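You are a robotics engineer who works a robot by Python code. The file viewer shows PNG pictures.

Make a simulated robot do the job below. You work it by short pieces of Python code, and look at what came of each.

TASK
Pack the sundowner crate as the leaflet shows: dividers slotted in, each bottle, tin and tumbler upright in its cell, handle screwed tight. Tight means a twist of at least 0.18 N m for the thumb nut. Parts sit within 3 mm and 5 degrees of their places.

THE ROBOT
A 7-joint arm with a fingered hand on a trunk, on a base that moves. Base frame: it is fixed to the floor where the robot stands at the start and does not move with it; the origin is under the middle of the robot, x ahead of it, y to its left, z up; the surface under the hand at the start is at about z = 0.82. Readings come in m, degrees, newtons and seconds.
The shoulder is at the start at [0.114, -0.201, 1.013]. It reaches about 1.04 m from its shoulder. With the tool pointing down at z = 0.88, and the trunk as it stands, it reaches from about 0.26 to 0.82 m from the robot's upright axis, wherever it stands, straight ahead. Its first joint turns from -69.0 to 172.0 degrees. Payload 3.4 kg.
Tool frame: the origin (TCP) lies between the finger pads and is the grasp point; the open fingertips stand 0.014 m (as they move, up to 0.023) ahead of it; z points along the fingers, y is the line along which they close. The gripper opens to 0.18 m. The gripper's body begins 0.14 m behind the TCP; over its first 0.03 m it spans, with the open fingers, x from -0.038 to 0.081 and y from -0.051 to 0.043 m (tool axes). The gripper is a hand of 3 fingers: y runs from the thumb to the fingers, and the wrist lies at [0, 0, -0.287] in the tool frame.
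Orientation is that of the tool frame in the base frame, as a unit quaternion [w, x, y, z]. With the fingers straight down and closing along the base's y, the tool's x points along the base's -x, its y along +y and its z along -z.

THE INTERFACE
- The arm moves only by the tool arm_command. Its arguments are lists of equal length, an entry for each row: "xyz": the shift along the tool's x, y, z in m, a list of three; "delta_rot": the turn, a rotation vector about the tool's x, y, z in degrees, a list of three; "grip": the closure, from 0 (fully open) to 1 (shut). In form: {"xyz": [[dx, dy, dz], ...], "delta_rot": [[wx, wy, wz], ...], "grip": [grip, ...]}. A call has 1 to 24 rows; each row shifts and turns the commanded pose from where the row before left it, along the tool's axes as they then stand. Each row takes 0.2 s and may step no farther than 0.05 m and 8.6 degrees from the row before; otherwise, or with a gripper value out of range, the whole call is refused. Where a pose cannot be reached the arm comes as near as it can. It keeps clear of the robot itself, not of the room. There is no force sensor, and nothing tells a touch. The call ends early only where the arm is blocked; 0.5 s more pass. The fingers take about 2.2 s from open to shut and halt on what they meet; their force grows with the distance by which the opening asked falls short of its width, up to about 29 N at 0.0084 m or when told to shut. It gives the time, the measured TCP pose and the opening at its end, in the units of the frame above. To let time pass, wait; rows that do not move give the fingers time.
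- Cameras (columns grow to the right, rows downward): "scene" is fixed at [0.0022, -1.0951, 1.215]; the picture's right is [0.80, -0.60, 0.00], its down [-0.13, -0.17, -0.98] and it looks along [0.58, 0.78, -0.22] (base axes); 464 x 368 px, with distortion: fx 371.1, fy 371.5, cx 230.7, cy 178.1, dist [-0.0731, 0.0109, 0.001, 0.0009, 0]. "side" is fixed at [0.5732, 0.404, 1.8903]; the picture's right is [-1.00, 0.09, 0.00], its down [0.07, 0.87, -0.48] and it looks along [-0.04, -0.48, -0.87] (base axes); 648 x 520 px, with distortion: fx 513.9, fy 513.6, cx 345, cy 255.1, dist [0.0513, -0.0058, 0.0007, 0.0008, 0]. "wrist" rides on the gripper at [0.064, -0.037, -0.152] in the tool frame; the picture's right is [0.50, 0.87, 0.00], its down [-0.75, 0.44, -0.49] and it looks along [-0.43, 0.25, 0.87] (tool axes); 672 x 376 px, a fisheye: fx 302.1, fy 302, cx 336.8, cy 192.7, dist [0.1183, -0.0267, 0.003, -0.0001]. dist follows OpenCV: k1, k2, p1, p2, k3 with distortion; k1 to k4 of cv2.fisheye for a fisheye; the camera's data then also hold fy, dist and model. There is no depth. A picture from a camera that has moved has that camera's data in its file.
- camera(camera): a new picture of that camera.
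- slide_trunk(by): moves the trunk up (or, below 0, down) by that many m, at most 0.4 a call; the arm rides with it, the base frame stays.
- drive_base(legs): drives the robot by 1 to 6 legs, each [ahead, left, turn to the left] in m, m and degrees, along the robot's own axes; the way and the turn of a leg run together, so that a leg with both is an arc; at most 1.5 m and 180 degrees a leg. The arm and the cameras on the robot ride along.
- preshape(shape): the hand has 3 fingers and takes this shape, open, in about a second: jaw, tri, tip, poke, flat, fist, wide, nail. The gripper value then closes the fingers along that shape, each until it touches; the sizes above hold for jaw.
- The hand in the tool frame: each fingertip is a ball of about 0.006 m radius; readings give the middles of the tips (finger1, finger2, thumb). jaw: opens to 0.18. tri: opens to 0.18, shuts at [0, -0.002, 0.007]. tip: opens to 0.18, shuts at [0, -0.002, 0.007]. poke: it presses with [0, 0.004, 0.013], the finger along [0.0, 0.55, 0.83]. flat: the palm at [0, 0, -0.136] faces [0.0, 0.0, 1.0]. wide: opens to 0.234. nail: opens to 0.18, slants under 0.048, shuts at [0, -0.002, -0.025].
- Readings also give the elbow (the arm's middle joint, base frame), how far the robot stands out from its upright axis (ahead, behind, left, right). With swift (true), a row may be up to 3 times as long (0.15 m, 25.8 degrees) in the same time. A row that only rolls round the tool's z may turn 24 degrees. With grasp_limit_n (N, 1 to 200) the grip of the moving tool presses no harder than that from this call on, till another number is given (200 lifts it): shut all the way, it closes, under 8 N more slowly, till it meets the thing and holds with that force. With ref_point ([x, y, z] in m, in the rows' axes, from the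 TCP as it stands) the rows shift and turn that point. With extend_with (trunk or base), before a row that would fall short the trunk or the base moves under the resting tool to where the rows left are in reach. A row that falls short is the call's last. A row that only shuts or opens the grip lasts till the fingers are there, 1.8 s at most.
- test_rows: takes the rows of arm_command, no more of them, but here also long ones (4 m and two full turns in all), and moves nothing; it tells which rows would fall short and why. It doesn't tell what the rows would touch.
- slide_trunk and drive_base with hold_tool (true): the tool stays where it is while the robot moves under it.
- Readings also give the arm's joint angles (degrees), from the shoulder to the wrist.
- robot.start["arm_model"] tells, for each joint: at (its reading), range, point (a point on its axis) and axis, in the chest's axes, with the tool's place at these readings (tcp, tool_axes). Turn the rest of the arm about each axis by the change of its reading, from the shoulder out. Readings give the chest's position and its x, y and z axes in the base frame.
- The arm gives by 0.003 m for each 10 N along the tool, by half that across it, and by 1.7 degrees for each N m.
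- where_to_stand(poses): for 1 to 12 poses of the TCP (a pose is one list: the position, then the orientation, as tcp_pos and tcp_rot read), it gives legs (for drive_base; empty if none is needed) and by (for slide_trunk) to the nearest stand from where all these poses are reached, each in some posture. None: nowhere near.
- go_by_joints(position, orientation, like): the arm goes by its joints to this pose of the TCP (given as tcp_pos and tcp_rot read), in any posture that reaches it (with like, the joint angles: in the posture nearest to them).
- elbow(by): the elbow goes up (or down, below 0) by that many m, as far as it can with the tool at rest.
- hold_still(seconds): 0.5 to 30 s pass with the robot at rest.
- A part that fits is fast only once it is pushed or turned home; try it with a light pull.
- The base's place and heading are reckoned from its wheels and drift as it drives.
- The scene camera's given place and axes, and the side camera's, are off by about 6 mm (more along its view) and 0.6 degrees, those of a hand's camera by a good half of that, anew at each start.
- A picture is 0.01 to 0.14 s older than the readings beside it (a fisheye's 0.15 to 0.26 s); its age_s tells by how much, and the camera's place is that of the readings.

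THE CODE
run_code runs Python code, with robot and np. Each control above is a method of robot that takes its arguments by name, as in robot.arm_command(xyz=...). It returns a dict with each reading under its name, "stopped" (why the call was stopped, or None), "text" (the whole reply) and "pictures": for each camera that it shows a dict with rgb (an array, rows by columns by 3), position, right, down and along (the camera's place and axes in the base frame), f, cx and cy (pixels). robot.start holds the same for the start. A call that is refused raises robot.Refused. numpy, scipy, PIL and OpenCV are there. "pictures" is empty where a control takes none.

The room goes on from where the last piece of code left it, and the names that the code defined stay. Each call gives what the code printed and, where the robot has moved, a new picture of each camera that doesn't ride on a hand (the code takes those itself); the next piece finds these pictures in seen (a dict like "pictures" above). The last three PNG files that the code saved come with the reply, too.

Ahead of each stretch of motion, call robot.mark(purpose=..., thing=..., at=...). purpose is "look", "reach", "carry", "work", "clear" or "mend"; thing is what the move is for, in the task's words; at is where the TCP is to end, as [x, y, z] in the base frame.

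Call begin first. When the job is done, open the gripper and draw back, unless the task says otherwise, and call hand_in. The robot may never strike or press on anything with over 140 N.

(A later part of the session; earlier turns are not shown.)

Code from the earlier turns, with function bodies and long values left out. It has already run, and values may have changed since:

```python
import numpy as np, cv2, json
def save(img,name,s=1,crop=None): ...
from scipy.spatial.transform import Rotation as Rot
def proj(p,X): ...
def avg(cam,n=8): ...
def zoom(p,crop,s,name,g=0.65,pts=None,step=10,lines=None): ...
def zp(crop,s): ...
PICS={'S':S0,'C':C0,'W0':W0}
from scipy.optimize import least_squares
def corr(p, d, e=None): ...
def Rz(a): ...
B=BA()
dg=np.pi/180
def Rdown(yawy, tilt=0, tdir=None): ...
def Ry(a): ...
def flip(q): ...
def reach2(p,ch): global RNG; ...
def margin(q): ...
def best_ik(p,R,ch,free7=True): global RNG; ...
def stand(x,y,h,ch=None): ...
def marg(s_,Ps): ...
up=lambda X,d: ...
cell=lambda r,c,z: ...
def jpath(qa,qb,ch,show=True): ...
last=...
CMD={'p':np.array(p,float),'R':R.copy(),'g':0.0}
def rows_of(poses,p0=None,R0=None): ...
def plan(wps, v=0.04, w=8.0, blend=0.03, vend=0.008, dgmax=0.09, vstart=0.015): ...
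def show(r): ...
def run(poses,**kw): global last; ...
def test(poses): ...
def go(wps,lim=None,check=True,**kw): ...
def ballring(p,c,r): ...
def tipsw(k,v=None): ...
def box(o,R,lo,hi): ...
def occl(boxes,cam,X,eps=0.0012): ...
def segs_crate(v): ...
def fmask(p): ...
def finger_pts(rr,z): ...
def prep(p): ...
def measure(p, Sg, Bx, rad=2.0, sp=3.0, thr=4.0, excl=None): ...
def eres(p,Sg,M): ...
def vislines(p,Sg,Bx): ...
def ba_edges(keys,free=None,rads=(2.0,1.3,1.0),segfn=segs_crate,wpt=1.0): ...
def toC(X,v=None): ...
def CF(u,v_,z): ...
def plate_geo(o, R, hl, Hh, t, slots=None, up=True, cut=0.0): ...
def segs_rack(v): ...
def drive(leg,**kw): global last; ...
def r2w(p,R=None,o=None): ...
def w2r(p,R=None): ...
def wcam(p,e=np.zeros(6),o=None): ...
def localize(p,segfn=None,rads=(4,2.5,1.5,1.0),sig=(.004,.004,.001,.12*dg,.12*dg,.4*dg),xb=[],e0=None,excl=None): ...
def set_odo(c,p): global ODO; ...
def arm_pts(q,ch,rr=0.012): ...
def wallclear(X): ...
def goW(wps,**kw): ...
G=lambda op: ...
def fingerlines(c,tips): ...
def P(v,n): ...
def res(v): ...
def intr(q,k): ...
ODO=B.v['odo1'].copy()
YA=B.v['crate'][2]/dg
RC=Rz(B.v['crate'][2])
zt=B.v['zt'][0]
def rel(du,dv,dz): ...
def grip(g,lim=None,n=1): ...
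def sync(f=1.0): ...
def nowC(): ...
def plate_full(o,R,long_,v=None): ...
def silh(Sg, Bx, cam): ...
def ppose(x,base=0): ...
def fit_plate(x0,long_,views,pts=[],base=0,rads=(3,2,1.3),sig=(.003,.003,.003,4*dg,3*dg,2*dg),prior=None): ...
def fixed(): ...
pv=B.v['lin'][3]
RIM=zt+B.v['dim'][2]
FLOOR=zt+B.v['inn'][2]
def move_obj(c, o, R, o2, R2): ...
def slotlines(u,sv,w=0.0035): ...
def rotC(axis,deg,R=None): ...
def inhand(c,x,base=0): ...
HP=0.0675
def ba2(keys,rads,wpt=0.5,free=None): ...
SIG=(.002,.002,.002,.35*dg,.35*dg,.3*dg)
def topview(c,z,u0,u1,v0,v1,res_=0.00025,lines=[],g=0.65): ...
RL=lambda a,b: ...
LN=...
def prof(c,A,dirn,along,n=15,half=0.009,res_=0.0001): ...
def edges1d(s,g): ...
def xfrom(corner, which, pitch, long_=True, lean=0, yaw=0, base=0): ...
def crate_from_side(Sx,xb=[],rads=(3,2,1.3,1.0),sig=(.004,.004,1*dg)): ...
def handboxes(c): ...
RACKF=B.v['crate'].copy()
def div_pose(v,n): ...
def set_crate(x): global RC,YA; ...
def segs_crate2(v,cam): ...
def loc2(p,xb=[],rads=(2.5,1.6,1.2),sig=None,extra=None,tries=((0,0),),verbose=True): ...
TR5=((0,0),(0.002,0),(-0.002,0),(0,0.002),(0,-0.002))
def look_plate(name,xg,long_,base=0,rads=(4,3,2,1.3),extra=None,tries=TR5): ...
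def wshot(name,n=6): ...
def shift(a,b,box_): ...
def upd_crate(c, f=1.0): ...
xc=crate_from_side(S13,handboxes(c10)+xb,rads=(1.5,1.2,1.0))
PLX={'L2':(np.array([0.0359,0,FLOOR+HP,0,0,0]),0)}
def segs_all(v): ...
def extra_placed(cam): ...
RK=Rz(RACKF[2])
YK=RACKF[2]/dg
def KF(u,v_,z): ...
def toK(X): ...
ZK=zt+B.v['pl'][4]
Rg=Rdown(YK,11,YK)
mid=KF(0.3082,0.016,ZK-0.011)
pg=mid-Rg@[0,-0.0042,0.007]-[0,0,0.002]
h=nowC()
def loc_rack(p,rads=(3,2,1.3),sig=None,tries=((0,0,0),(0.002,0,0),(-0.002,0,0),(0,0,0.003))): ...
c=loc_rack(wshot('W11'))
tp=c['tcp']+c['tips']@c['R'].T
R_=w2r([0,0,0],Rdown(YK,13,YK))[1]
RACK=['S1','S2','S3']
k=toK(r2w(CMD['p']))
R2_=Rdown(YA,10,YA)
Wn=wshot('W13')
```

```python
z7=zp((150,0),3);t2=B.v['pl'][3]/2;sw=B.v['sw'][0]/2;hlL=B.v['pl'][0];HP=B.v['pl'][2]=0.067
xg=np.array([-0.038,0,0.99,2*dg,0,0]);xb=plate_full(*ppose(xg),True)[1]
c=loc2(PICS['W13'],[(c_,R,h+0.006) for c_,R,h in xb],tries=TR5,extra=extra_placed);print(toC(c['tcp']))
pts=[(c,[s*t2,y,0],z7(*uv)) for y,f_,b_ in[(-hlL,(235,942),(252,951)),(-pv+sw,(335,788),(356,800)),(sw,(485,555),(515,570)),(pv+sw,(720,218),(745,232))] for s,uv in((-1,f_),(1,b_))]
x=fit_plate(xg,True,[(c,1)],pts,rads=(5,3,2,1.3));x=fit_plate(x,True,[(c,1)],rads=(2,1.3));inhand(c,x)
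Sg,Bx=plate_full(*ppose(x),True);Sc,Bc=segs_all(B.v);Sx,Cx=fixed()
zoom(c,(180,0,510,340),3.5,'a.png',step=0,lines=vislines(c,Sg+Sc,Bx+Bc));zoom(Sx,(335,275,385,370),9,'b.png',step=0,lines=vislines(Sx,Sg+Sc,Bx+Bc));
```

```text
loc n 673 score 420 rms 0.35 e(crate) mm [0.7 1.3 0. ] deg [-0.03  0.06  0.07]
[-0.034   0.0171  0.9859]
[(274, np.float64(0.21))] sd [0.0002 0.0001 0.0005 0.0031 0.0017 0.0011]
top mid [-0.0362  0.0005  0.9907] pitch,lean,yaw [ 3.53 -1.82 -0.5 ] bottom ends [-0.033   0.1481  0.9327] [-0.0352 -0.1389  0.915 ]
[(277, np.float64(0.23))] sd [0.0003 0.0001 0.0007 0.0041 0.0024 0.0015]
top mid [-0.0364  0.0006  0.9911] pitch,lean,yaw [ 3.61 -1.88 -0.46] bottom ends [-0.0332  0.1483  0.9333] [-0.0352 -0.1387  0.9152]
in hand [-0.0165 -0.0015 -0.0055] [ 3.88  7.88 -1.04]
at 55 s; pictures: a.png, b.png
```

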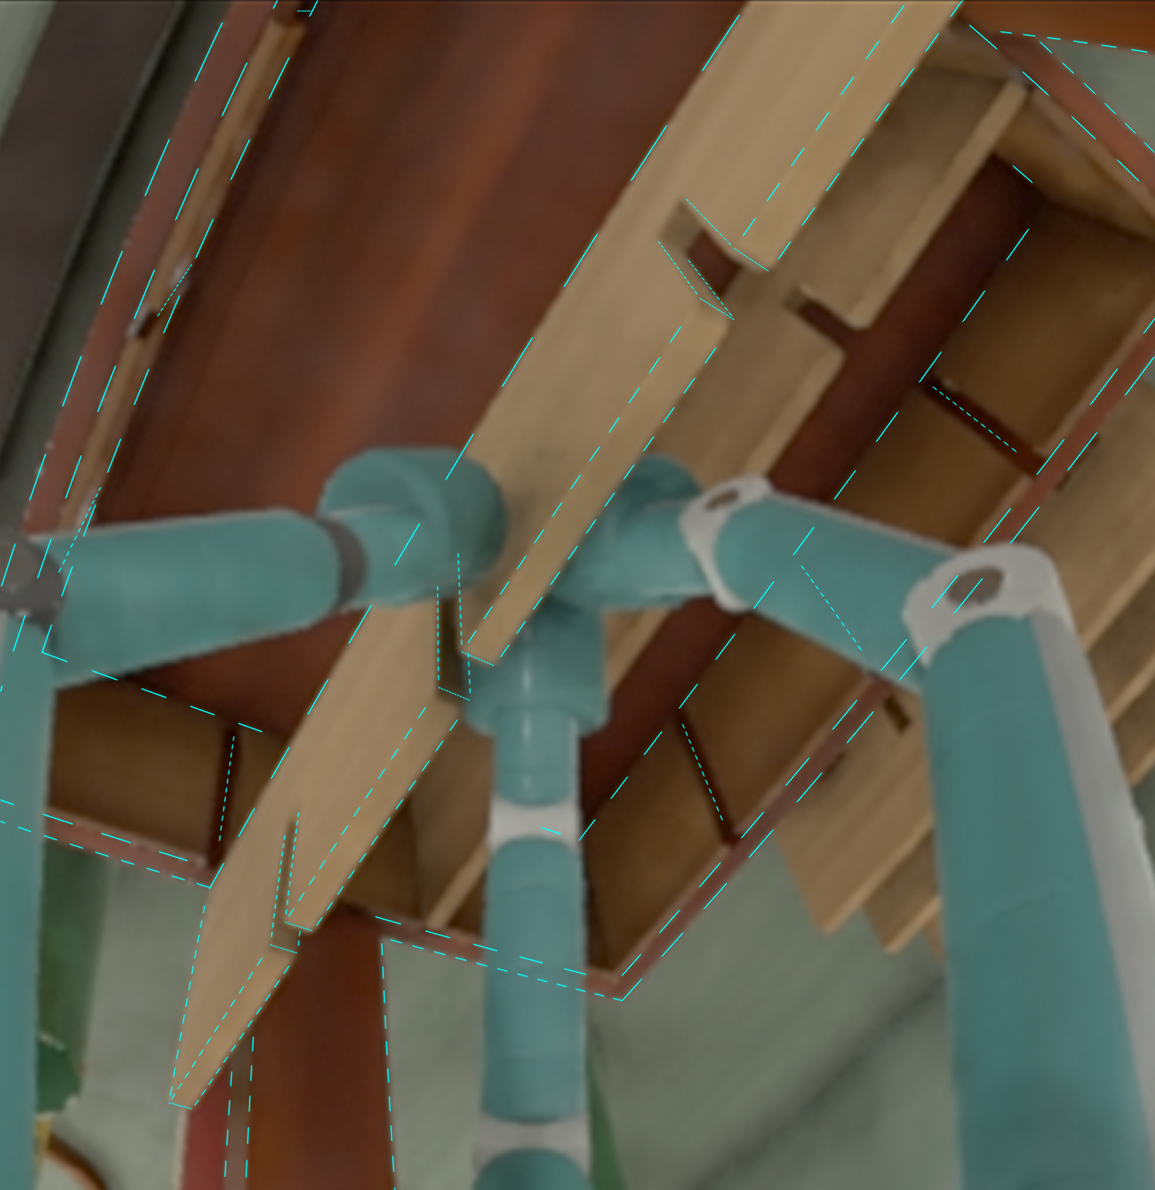

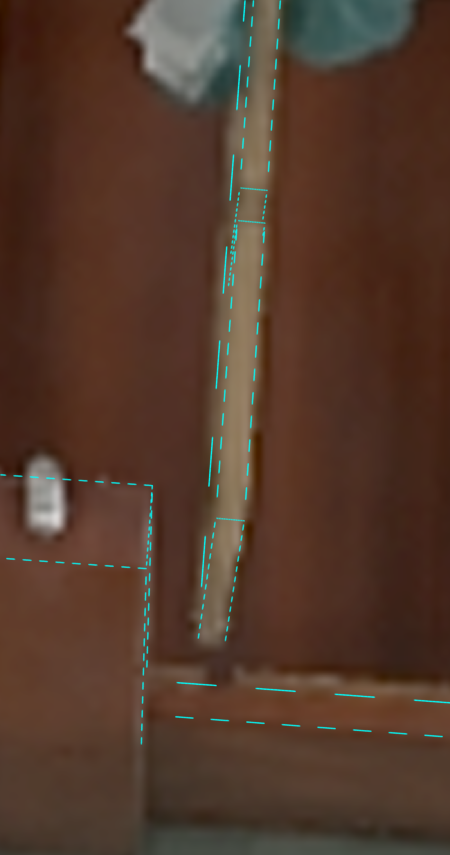

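```python
xt=xfrom([-0.0362,-0.1432,RIM+0.003],-1,1.6)
p_,R_=move_obj(c,*ppose(x),*ppose(xt))
go([(p_,R_)],w=1.0,v=0.005,vstart=0.004,vend=0.003,check=False)
c,x=look_plate('W13',xt,True,extra=extra_placed)
save(topview(c,RIM,-0.075,0.005,-0.18,-0.06,0.00012,LN),'a.png')
```

```text
t 56.8 tcp [0.503, -0.0544, 0.9666] err mm [ 0.1 -1.4  0.6] deg [ 0.08 -0.25  0.01] open 0.0064 q [123.0, 34.0, -112.9, 128.3, -82.0, 74.4, -82.3] stopped None
loc n 732 score 452 rms 0.36 e(crate) mm [ 0.1  0.8 -1.5] deg [ 0.09 -0.01  0.05]
tcp [-0.0346  0.0147  0.9655]
[(270, np.float64(0.18))] sd [0.0004 0.0001 0.0009 0.0048 0.0027 0.0017]
top mid [-0.0365 -0.0019  0.9709] pitch,lean,yaw [ 2.03 -0.26 -0.09] bottom ends [-0.036   0.1442  0.909 ] [-0.0364 -0.1432  0.8989]
in hand [-0.0167 -0.0013 -0.0051] [ 3.88  7.98 -1.02]
at 57 s; pictures: scene, side, a.png
```

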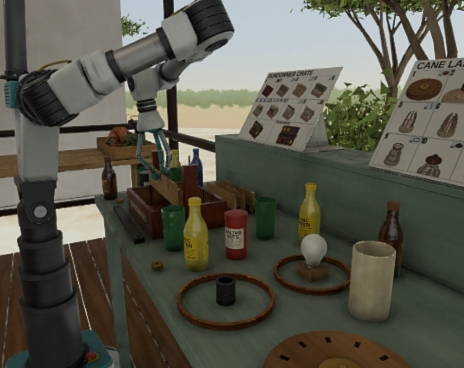

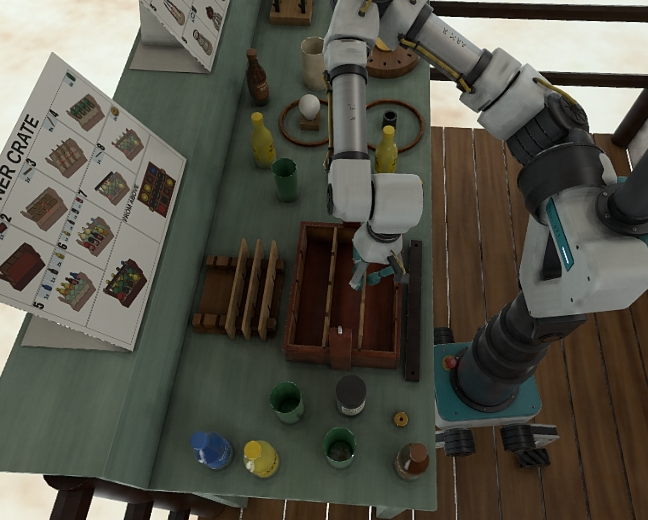

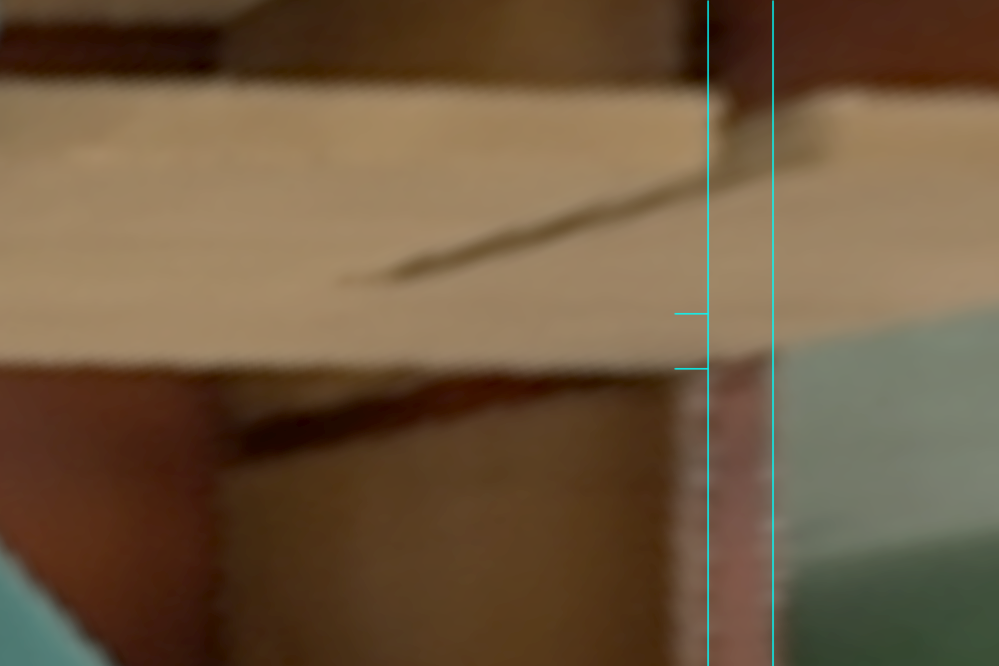

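```python
go([(rel(0.0004,0.0003,-0.007),)],v=0.003,vstart=0.002,vend=0.003,check=False)
c,x=look_plate('W13',x+[0,0,-0.006,0,0,0],True,extra=extra_placed)
```

```text
t 57.7 tcp [0.5033, -0.055, 0.9588] err mm [-0.1 -2.3 -0.2] deg [ 0.08 -0.25  0.01] open 0.0064 q [122.2, 33.7, -113.3, 128.3, -83.0, 73.9, -81.8] stopped None
loc n 770 score 449 rms 0.4 e(crate) mm [ 0.6  1.5 -0.9] deg [0.14 0.05 0.09]
tcp [-0.0334  0.015   0.9592]
[(270, np.float64(0.17))] sd [0.0003 0.0001 0.0007 0.0039 0.0022 0.0014]
top mid [-0.0356 -0.0015  0.9651] pitch,lean,yaw [ 2.11 -0.29 -0.3 ] bottom ends [-0.0345  0.1447  0.9034] [-0.036  -0.1427  0.8928]
in hand [-0.0167 -0.0015 -0.0057] [ 4.01  7.96 -1.21]
at 58 s; pictures: scene, side
```

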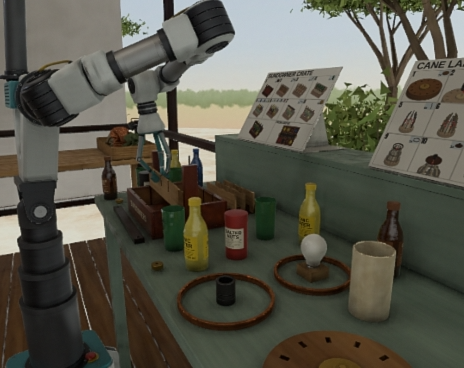

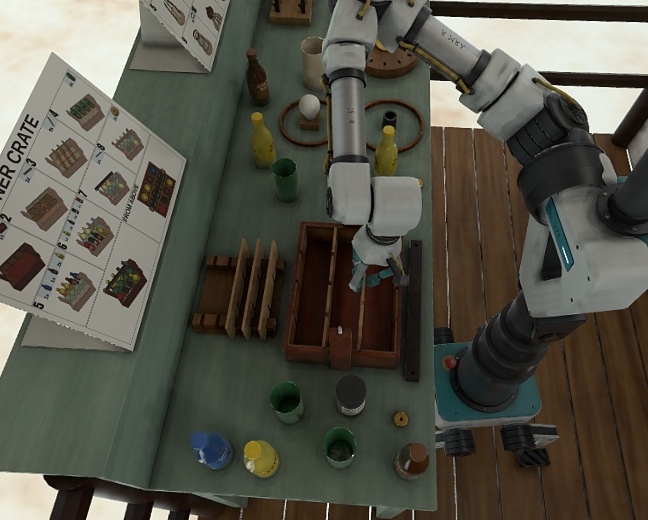

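```python
Sx,Cx=fixed();Sg,Bx=plate_full(*ppose(x),True);Sc,Bc=segs_all(B.v)
a=zoom(Sx,(345,325,375,362),20,'b.png',step=0);b=zoom(Sx,(345,325,375,362),20,'b.png',step=0,lines=vislines(Sx,Sg,Bx+Bc)+slotlines(-0.0359,1));save(np.hstack([a,b]),'b.png')
```

```text
at 58 s; pictures: b.png
```

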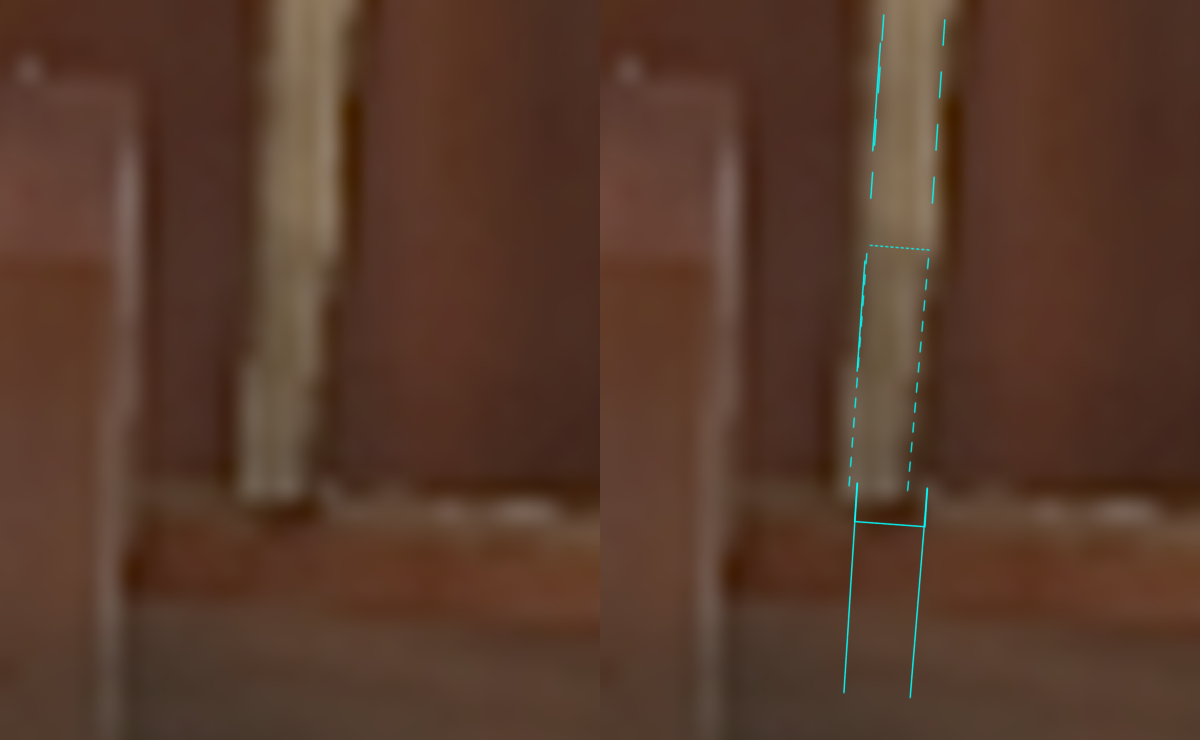

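```python
go([(rel(-0.0010,-0.0012,-0.002),)],v=0.002,vstart=0.002,vend=0.002,check=False)
c,x=look_plate('W13',x+[-0.0007,-0.0005,-0.002,0,0,0],True,extra=extra_placed)
```

```text
t 58.4 tcp [0.5025, -0.0548, 0.9568] err mm [ 0.3 -1.  -0.2] deg [ 0.08 -0.25  0.01] open 0.0064 q [122.1, 33.8, -113.4, 128.6, -83.2, 73.8, -81.6] stopped None
loc n 748 score 458 rms 0.36 e(crate) mm [1.1 1.1 0.2] deg [-0.06 -0.2   0.12]
tcp [-0.0344  0.0145  0.9573]
[(271, np.float64(0.23))] sd [0.0003 0.0001 0.0007 0.004  0.0023 0.0014]
top mid [-0.0363 -0.0022  0.9628] pitch,lean,yaw [ 2.16 -0.46 -0.02] bottom ends [-0.0358  0.1441  0.9013] [-0.0358 -0.1433  0.8904]
in hand [-0.0168 -0.0014 -0.0052] [ 4.06  7.9  -1.02]
at 58 s; pictures: scene, side
```

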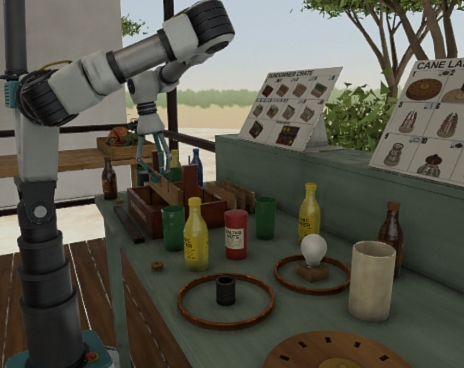

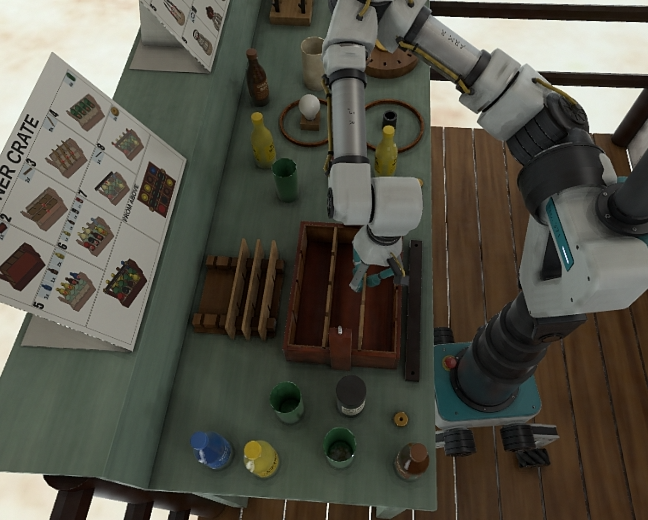

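```python
go([(rel(-0.0002,-0.0004,-0.012),)],v=0.004,vstart=0.003,vend=0.003,check=False)
c,x=look_plate('W13',x+[0,0,-0.011,-0.5*dg,0,0],True,extra=extra_placed,rads=(6,4,2,1.3))
```

```text
t 59.7 tcp [0.5023, -0.0542, 0.9453] err mm [ 0.4 -0.1  0.3] deg [ 0.24 -0.26 -0.06] open 0.0066 q [121.4, 33.2, -114.9, 128.9, -84.9, 72.4, -80.7] stopped None
loc n 796 score 455 rms 0.4 e(crate) mm [ 0.4  0.2 -1.8] deg [ 0.07 -0.05  0.13]
tcp [-0.0351  0.0145  0.9448]
[(267, np.float64(0.18))] sd [0.0004 0.0001 0.0008 0.005  0.0025 0.0018]
top mid [-0.0369 -0.0008  0.9507] pitch,lean,yaw [-0.34 -0.39 -0.06] bottom ends [-0.0363  0.1426  0.8828] [-0.0366 -0.145   0.8846]
in hand [-0.0154 -0.0012 -0.0057] [ 1.46  8.04 -0.83]
at 60 s; pictures: scene, side
```

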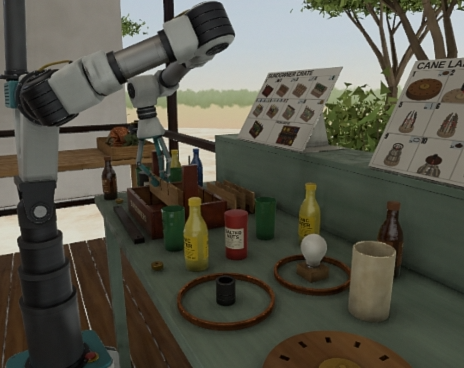

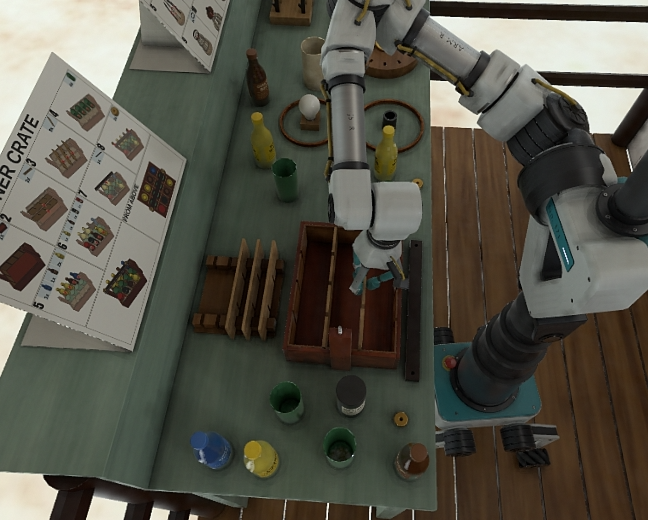

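```python
robot.mark(purpose='clear',thing='long divider',at=[float(a) for a in r2w(CMD['p'])])
grip(G(0.021))
c,x=look_plate('W13',np.array([-0.0359,0,FLOOR+HP,0,0,0]),True,extra=extra_placed,rads=(3,2,1.3))
Sg,Bx=plate_full(*ppose(x),True);Sc,Bc=segs_all(B.v)
zoom(c,(150,0,540,340),3.3,'a.png',step=0,lines=vislines(c,Sg,Bx+Bc));
```

```text
t 61.0 tcp [0.5021, -0.0566, 0.9454] err mm [ 0.2 -2.5  0.4] deg [ 0.08 -0.25  0.01] open 0.0203 q [121.4, 33.2, -114.9, 128.8, -84.9, 72.5, -80.7] stopped None
loc n 845 score 489 rms 0.4 e(crate) mm [ 0.5  0.5 -1. ] deg [ 0.05 -0.18  0.16]
tcp [-0.0352  0.0127  0.9439]
[(225, np.float64(0.29))] sd [0.0003 0.0002 0.0009 0.0075 0.0023 0.0022]
top mid [-0.035  -0.0007  0.8971] pitch,lean,yaw [-0.08  0.79 -0.03] bottom ends [-0.0359  0.143   0.8299] [-0.036  -0.1446  0.8303]
in hand [-0.0118 -0.0068  0.0467] [ 1.83  9.19 -0.8 ]
at 61 s; pictures: scene, side, a.png
```

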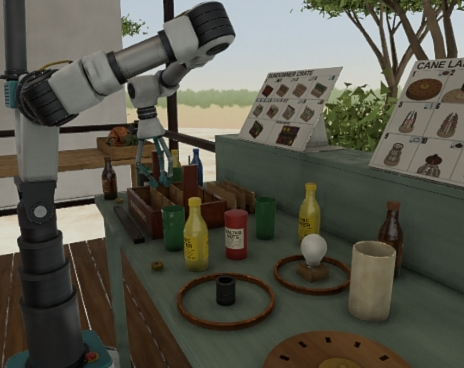

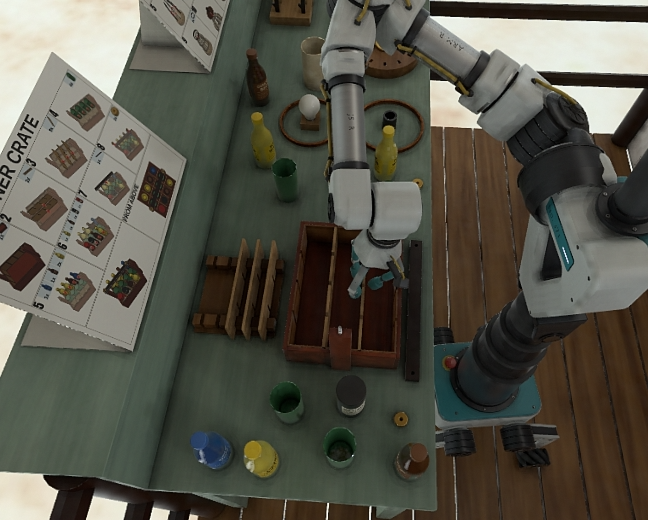

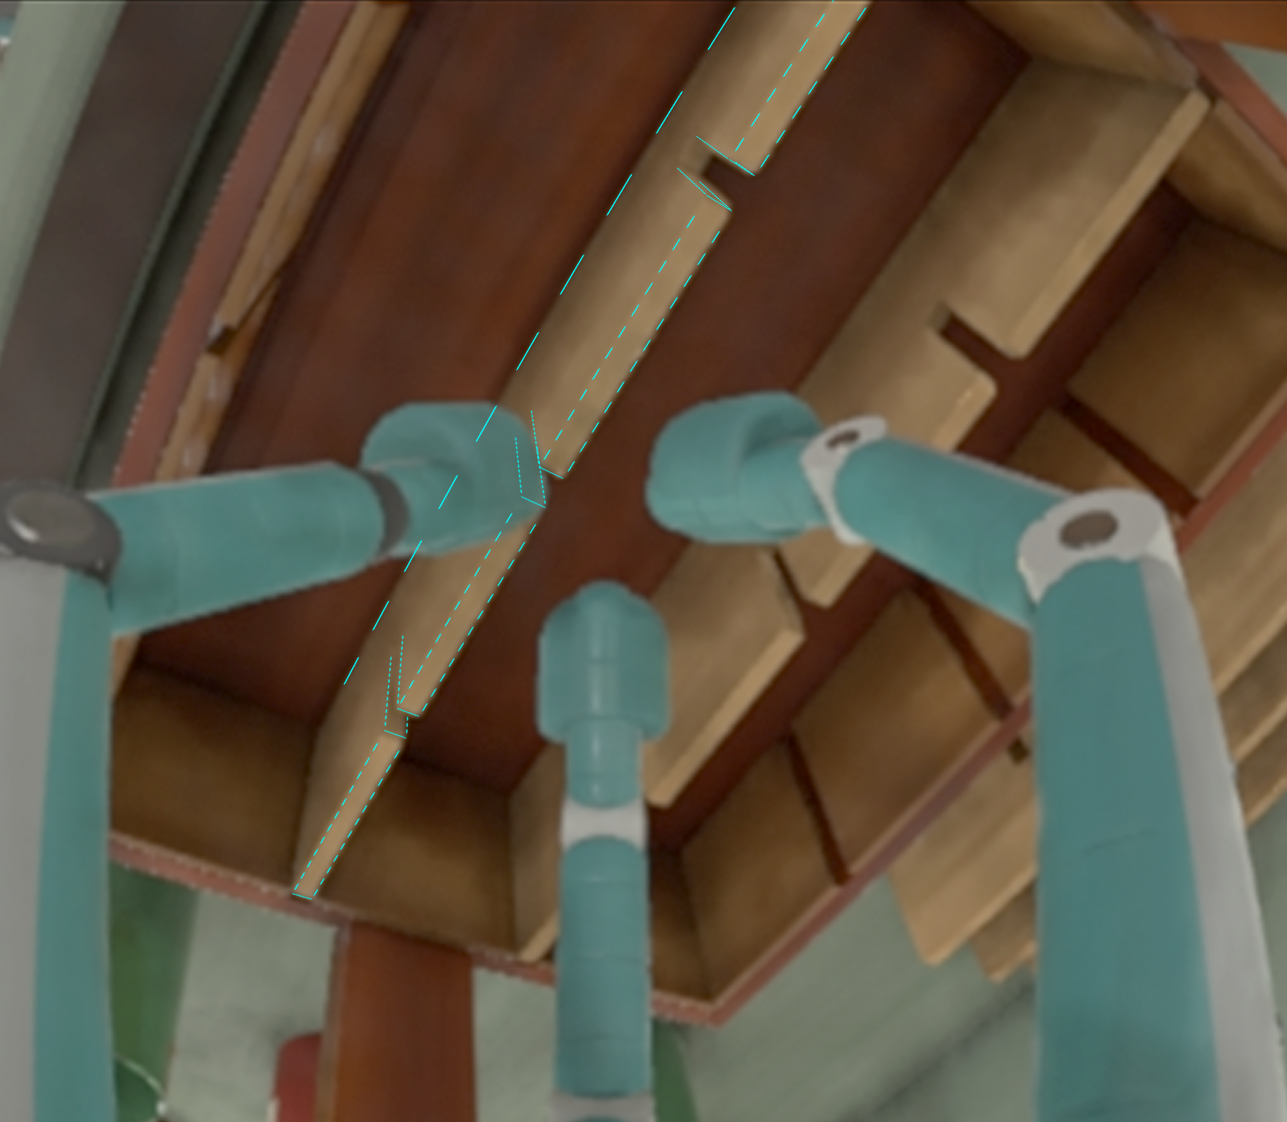

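```python
PLX['L1']=(np.array([-0.0357,-0.0007,FLOOR+HP,0,0,0]),0)
x2=fit_plate(PLX['L2'][0],True,[(c,1)],rads=(2,1.3));PLX['L2']=(np.array([0.0359,x2[1],FLOOR+HP,0,0,0]),0)
LV=[[(-0.11,s*0.0719+d),(0.11,s*0.0719+d)] for s in(1,0,-1) for d in(-.003,.003)]
save(topview(c,RIM-0.0008,-0.125,0.125,-0.16,0.16,0.0002,LN[:2]+LV),'a.png')
for u in(0.0359,-0.035):
    for s in(1,0,-1):
        ss,g=prof(c,CF(u-0.0015,s*0.0719,RIM-0.0008),RC[:,1],RC[:,0]*0.003,n=5);print(u,s,edges1d(ss,g))
```

```text
[(187, np.float64(0.38))] sd [0.0005 0.0002 0.0007 0.0049 0.0035 0.0032]
top mid [ 0.0378 -0.0009  0.8968] pitch,lean,yaw [-0.26  1.69 -0.09] bottom ends [0.036  0.1426 0.8292] [ 0.0356 -0.145   0.8305]
0.0359 1 (np.float64(-3.7), np.float64(2.5))
0.0359 0 (np.float64(-6.0), np.float64(3.4))
0.0359 -1 (np.float64(-1.7), np.float64(3.2))
-0.035 1 (np.float64(-3.2), np.float64(2.9))
-0.035 0 (np.float64(1.8), np.float64(3.5))
-0.035 -1 (np.float64(-5.8), np.float64(3.7))
at 61 s; pictures: a.png
```

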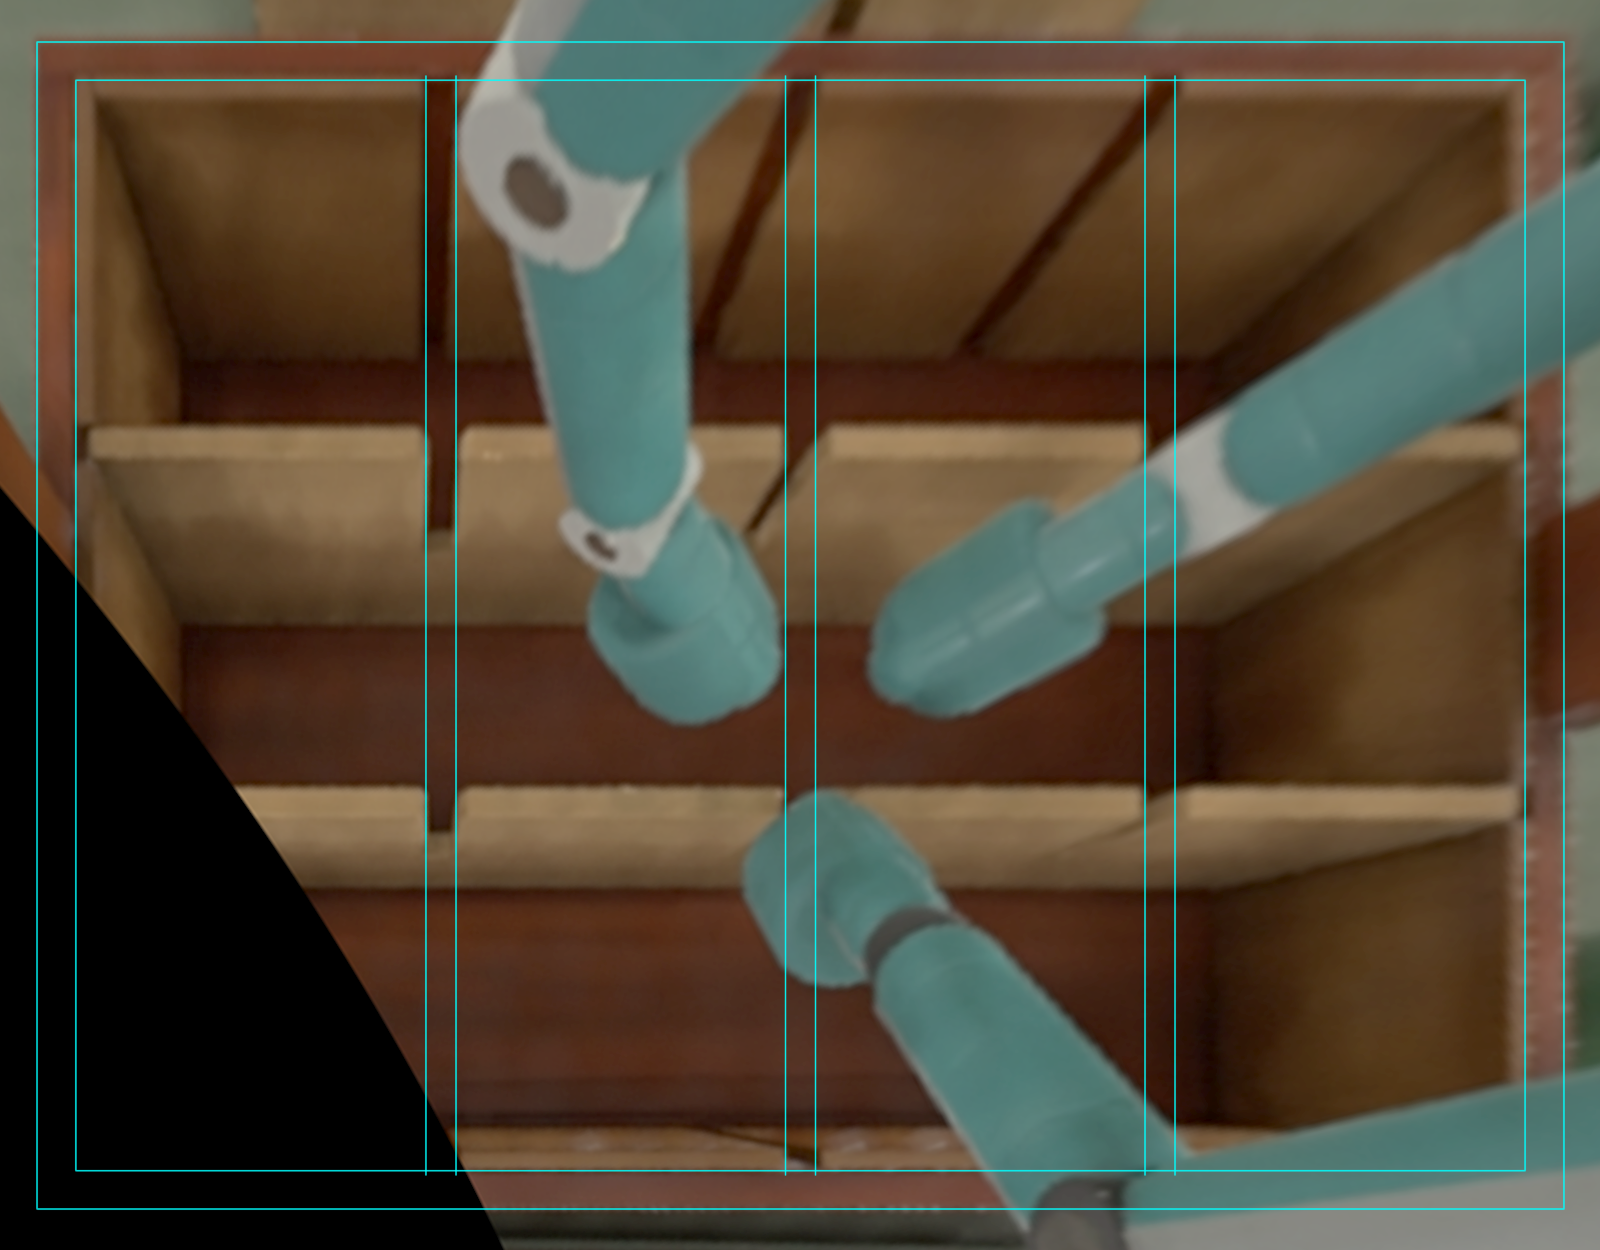

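```python
def reach_short(n,tilt=0,v0=0.0,via=None):
    u0=B.v['d'+n][0];Rg=Rdown(YK,abs(tilt),YK+(180 if tilt<0 else 0));mid=KF(u0,v0,ZK-0.011);pg=mid-Rg@[0,-0.0042,0.007]
    robot.mark(purpose='reach',thing='short divider',at=[float(a) for a in pg])
    goW((via or [])+[(pg+[0,0,0.075]-RK[:,0]*0.02,Rg,G(0.021)),(pg+[0,0,0.03],None,None,0.02)],blend=0.03,w=7,dgmax=0.04)
    c=loc_rack(wshot('W11'),sig=(.002,.002,.0015,.12*dg,.12*dg,.2*dg));tp=toK(c['tcp']+c['tips']@c['R'].T);print('tcp',toK(c['tcp']),'want',toK(pg),'\ntips',tp,'plate',u0,ZK)
    zoom(c,(150,0,520,376),2.5,'a.png',step=0,lines=vislines(c,c['Sg'],c['Bx']));return c,pg
h=nowC()
c,pg=reach_short('S3',-12,0.002,via=[(CF(h[0]+0.03,h[1],0.97),)])
```

```text
t 63.4 tcp [0.7119, -0.0942, 0.9204] err mm [ 0.2 -0.5  0.4] deg [0.01 0.12 0.29] open 0.0203 q [105.1, 29.5, -115.0, 73.3, -65.3, 83.6, -133.8] stopped None
rack loc n 508 score 330 rms 0.45 e mm [-0.2  0.7 -0.1] deg [ 0.07 -0.59  0.08]
tcp [0.1781 0.0017 0.9211] want [0.1779 0.002  0.89  ] 
tips [[ 0.1853  0.0159  0.912 ]
 [ 0.185  -0.0127  0.9123]
 [ 0.161   0.0016  0.917 ]] plate 0.17234134155300615 0.8950617966518672
at 63 s; pictures: scene, side, a.png
```

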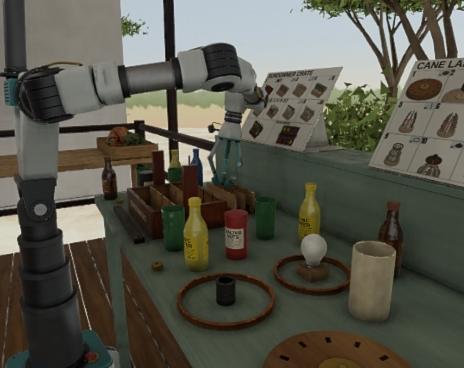

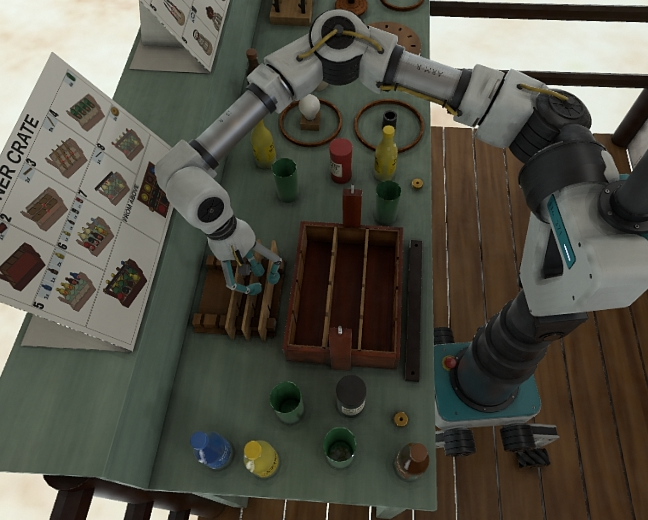

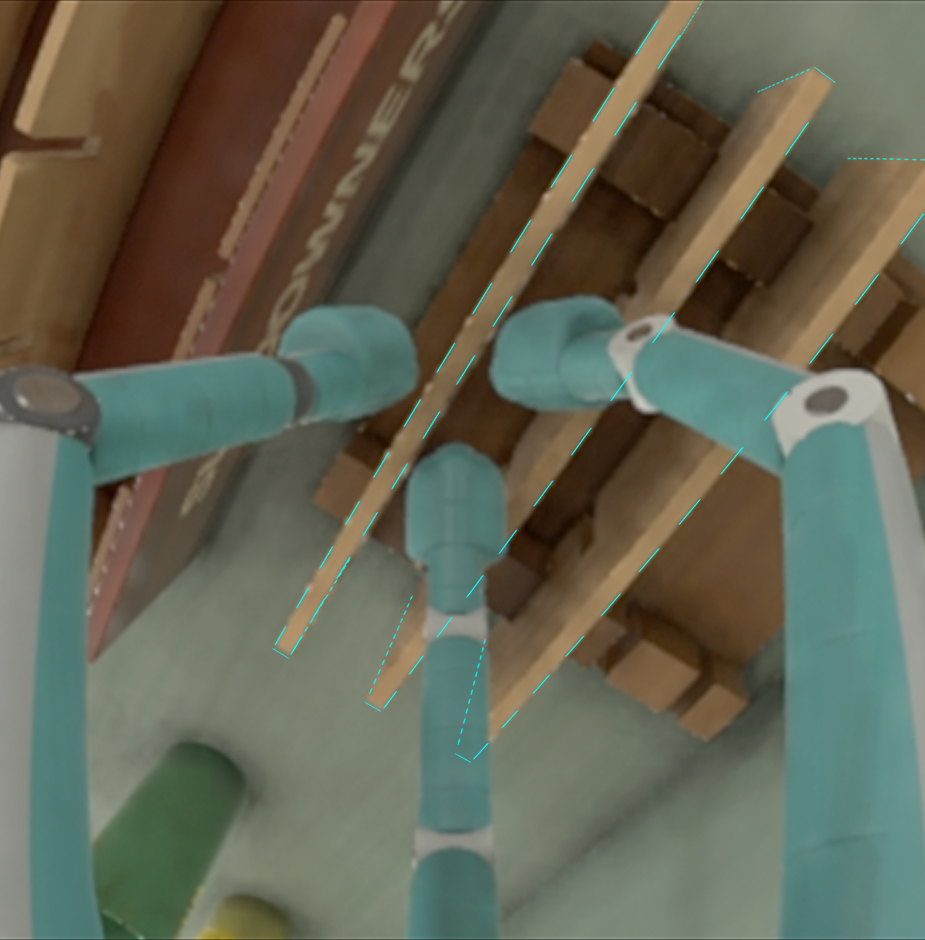

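```python
def grab_short(c,pg,lim=12):
    d=toK(pg)-toK(c['tcp']);d=np.clip(d,[-.002,-.002,-.032],[.002,.002,-.028]);dv=Rz(-ODO[2])@RK@d
    go([(CMD['p']+dv*[1,1,0.25],),(CMD['p']+dv,)],v=0.012,vstart=0.008,vend=0.005,check=False)
    grip(1.0,lim=lim);print(last['fingertips'])
def carry_short(n,vs,tilt=0):
    RACK.remove(n);k=toK(r2w(CMD['p']));Rp=Rdown(YA-90,abs(tilt),YA-90+(180 if tilt<0 else 0))
    robot.mark(purpose='carry',thing='short divider',at=[float(a) for a in CF(0,vs-0.002,0.945)])
    Rm=Rot.from_matrix([r2w(CMD['p'],CMD['R'])[1],Rp]).mean([0.15,0.85]).as_matrix()
    goW([(KF(k[0],k[1],0.925),None,None,0.012),(KF(k[0],k[1],0.99),None,None,0.03),(CF(0.12,vs*0.7,0.995),Rm),(CF(0.0,vs-0.002,0.995),Rp),(CF(0.0,vs-0.002,0.978),None,None,0.01)],vstart=0.008,vend=0.006,blend=0.015,w=8.4)
    print(last['fingertips'])
grab_short(c,pg)
carry_short('S3',0.0719,-8)
Wn=wshot('W13');zoom(Wn,(150,0,520,376),3,'a.png',step=50);
```

```text
t 64.5 tcp [0.7103, -0.094, 0.8894] err mm [-1.2 -0.7  0.4] deg [-0.01 -0.04  0.29] open 0.0203 q [102.4, 29.4, -115.3, 73.0, -66.8, 81.2, -133.9] stopped None
t 65.7 tcp [0.7102, -0.0941, 0.8891] err mm [-1.3 -0.8  0.1] deg [-0.01 -0.04  0.29] open 0.0043 q [102.4, 29.4, -115.3, 73.1, -66.9, 81.1, -133.8] stopped None
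[[0.0037, 0.0039, 0.0072], [-0.0047, 0.0029, 0.0074], [-0.0004, -0.0127, 0.0064]]
t 71.0 tcp [0.5458, -0.0072, 0.979] err mm [-0.5 -1.9  1. ] deg [-0.15  0.4   0.46] open 0.0049 q [127.1, 32.7, -123.4, 116.8, -67.4, 59.3, -10.7] stopped None
[[0.0038, 0.0026, 0.0068], [-0.0039, 0.0042, 0.0071], [0.0002, -0.0098, 0.0062]]
at 71 s; pictures: scene, side, a.png
```

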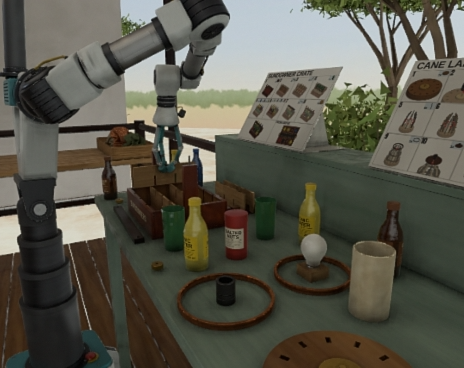

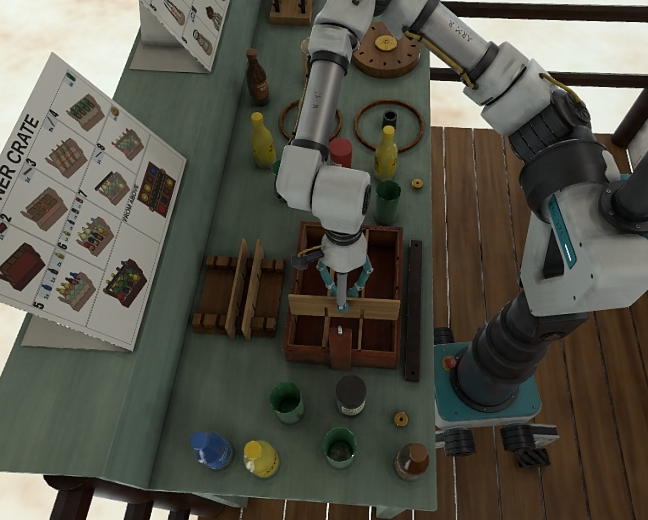

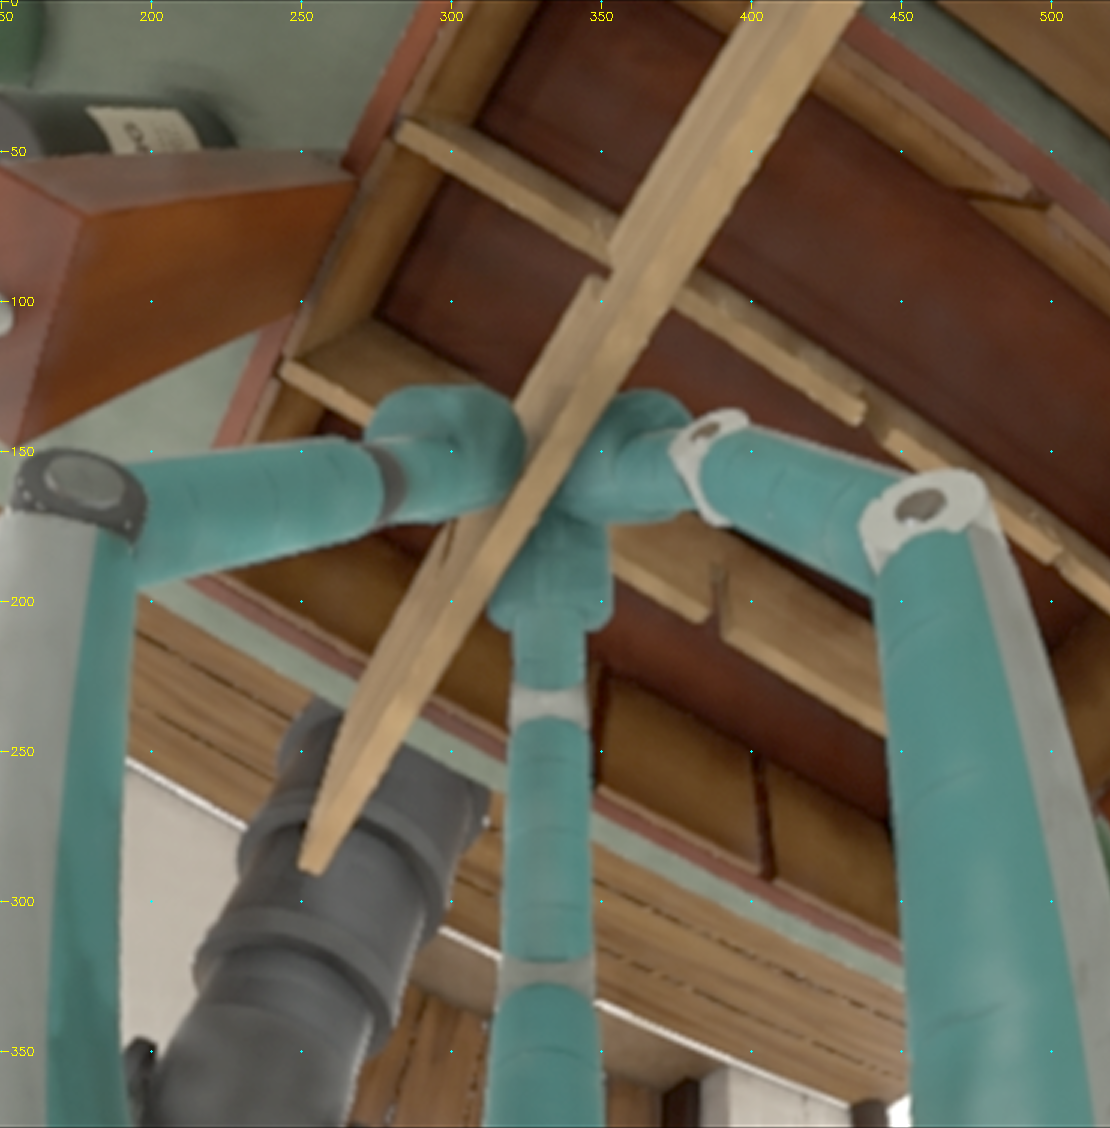

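```python
hlS=B.v['pl'][1]=0.1078;pu=B.v['lin'][2]
def side_for(c):
    Sx=prep(corr(avg('side'),B.v['dS']));M=np.zeros(Sx['mask'].shape,np.uint8)
    for L in fingerlines(c,c['tips']):
        X=np.concatenate([np.linspace(L[i],L[i+1],8) for i in range(3)])
        for (u,v_),k in zip(proj(Sx,X),range(24)):cv2.circle(M,(int(u),int(v_)),8 if k>17 else 6,1,-1)
    for t in np.linspace(0.13,0.33,8):
        u,v_=proj(Sx,c['tcp']-c['R'][:,2]*t)[0];cv2.circle(M,(int(u),int(v_)),32,1,-1)
    u,v_=proj(Sx,c['position'])[0];cv2.circle(M,(int(u),int(v_)),15,1,-1)
    Sx['mask']=M>0;return Sx
def side_align(Sx,xb):
    # nudge the side camera so that the crate model fits it
    Bx=segs_all(B.v)[1]+xb;Sg=segs_crate2(B.v,Sx['position']);d=np.zeros(3);mk=lambda d:dict(Sx,position=CF(0,0,0)+Rz(d[2])@(Sx['position']-CF(0,0,0))+[d[0],d[1],0],**{a:Rz(d[2])@Sx[a] for a in('right','down','along')})
    Sg=[s for s in segs_crate(B.v)[0]]
    for rad in(1.2,1.0):
        M=measure(mk(d),Sg,Bx,rad,sp=2);d=least_squares(lambda d:np.r_[eres(mk(d),Sg,M)/0.5,d/[.002,.002,.005]],d,x_scale=0.01,loss='soft_l1').x
    print('side nudge mm',(RC.T@np.r_[d[:2],0]*1e3).round(1)[:2],round(d[2]/dg,2),len(M));return mk(d)
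def look_short(xg,rads=(5,3,2,1.3),pts=None,new=True,pic=True):
    Wn=wshot('W13') if new else PICS['W13'];xb=[(c_,R,h+0.005) for c_,R,h in plate_full(*ppose(xg,-90),False)[1]]
    c=loc2(Wn,xb,tries=TR5,extra=extra_placed);Sx=side_align(side_for(c),xb)
    x=fit_plate(xg,False,[(c,1)],[(c,X,uv) for X,uv in pts] if pts else [],base=-90,rads=rads)
    x=fit_plate(x,False,[(c,1),(Sx,1)],base=-90,rads=(2,1.5,1.2));inhand(c,x,-90);print('tcp',toC(c['tcp']),'thumb knuckle',toC(fingerlines(c,c['tips'])[2][1]))
    if pic:
        Sg,Bx=plate_full(*ppose(x,-90),False);Sc,Bc=segs_all(B.v)
        a=zoom(c,(220,0,470,310),3,'a.png',step=0,lines=vislines(c,Sg+Sc,Bx+Bc));v0=int(proj(Sx,ppose(x,-90)[0])[0,1]);b=zoom(Sx,(275,v0-35,415,v0+58),5,'a.png',step=0,lines=vislines(Sx,Sg,Bx+Bc));b2=zoom(Sx,(275,v0-35,415,v0+58),5,'a.png',step=0)
        save(np.hstack([a,np.vstack([b,b2])]),'a.png')
    return c,x
c,x=look_short(np.array([-0.002,0.0715,0.984,0,-2*dg,0]),pts=[([-t2,-hlS,0],z7(298,865)),([t2,-hlS,0],z7(320,875)),([-t2,pu+sw,-HP],z7(608,245)),([-t2,pu-sw,-HP],z7(588,277))],new=False)
```

```text
loc n 1083 score 688 rms 0.38 e(crate) mm [-0.1  1.6 -1.9] deg [ 0.05 -0.2  -0.01]
side nudge mm [0.1 0.2] 0.01 380
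[(255, np.float64(0.19))] sd [0.0005 0.0001 0.0008 0.0091 0.0016 0.0011]
top mid [-0.0009  0.0708  0.9831] pitch,lean,yaw [-0.03  7.5   0.88] bottom ends [0.1068 0.0812 0.9167] [-0.1088  0.0779  0.9166]
[(252, np.float64(0.18)), (120, np.float64(0.22))] sd [0.0004 0.0001 0.0004 0.0048 0.0012 0.0007]
top mid [-0.      0.0708  0.983 ] pitch,lean,yaw [-0.49  7.53  0.82] bottom ends [0.1072 0.0812 0.9158] [-0.1084  0.078   0.9174]
in hand [-0.0008 -0.0028 -0.0047] [-0.32 -0.29  0.31]
tcp [0.0008 0.0686 0.978 ] thumb knuckle [0.0017 0.1205 1.0483]
at 71 s; pictures: a.png
```

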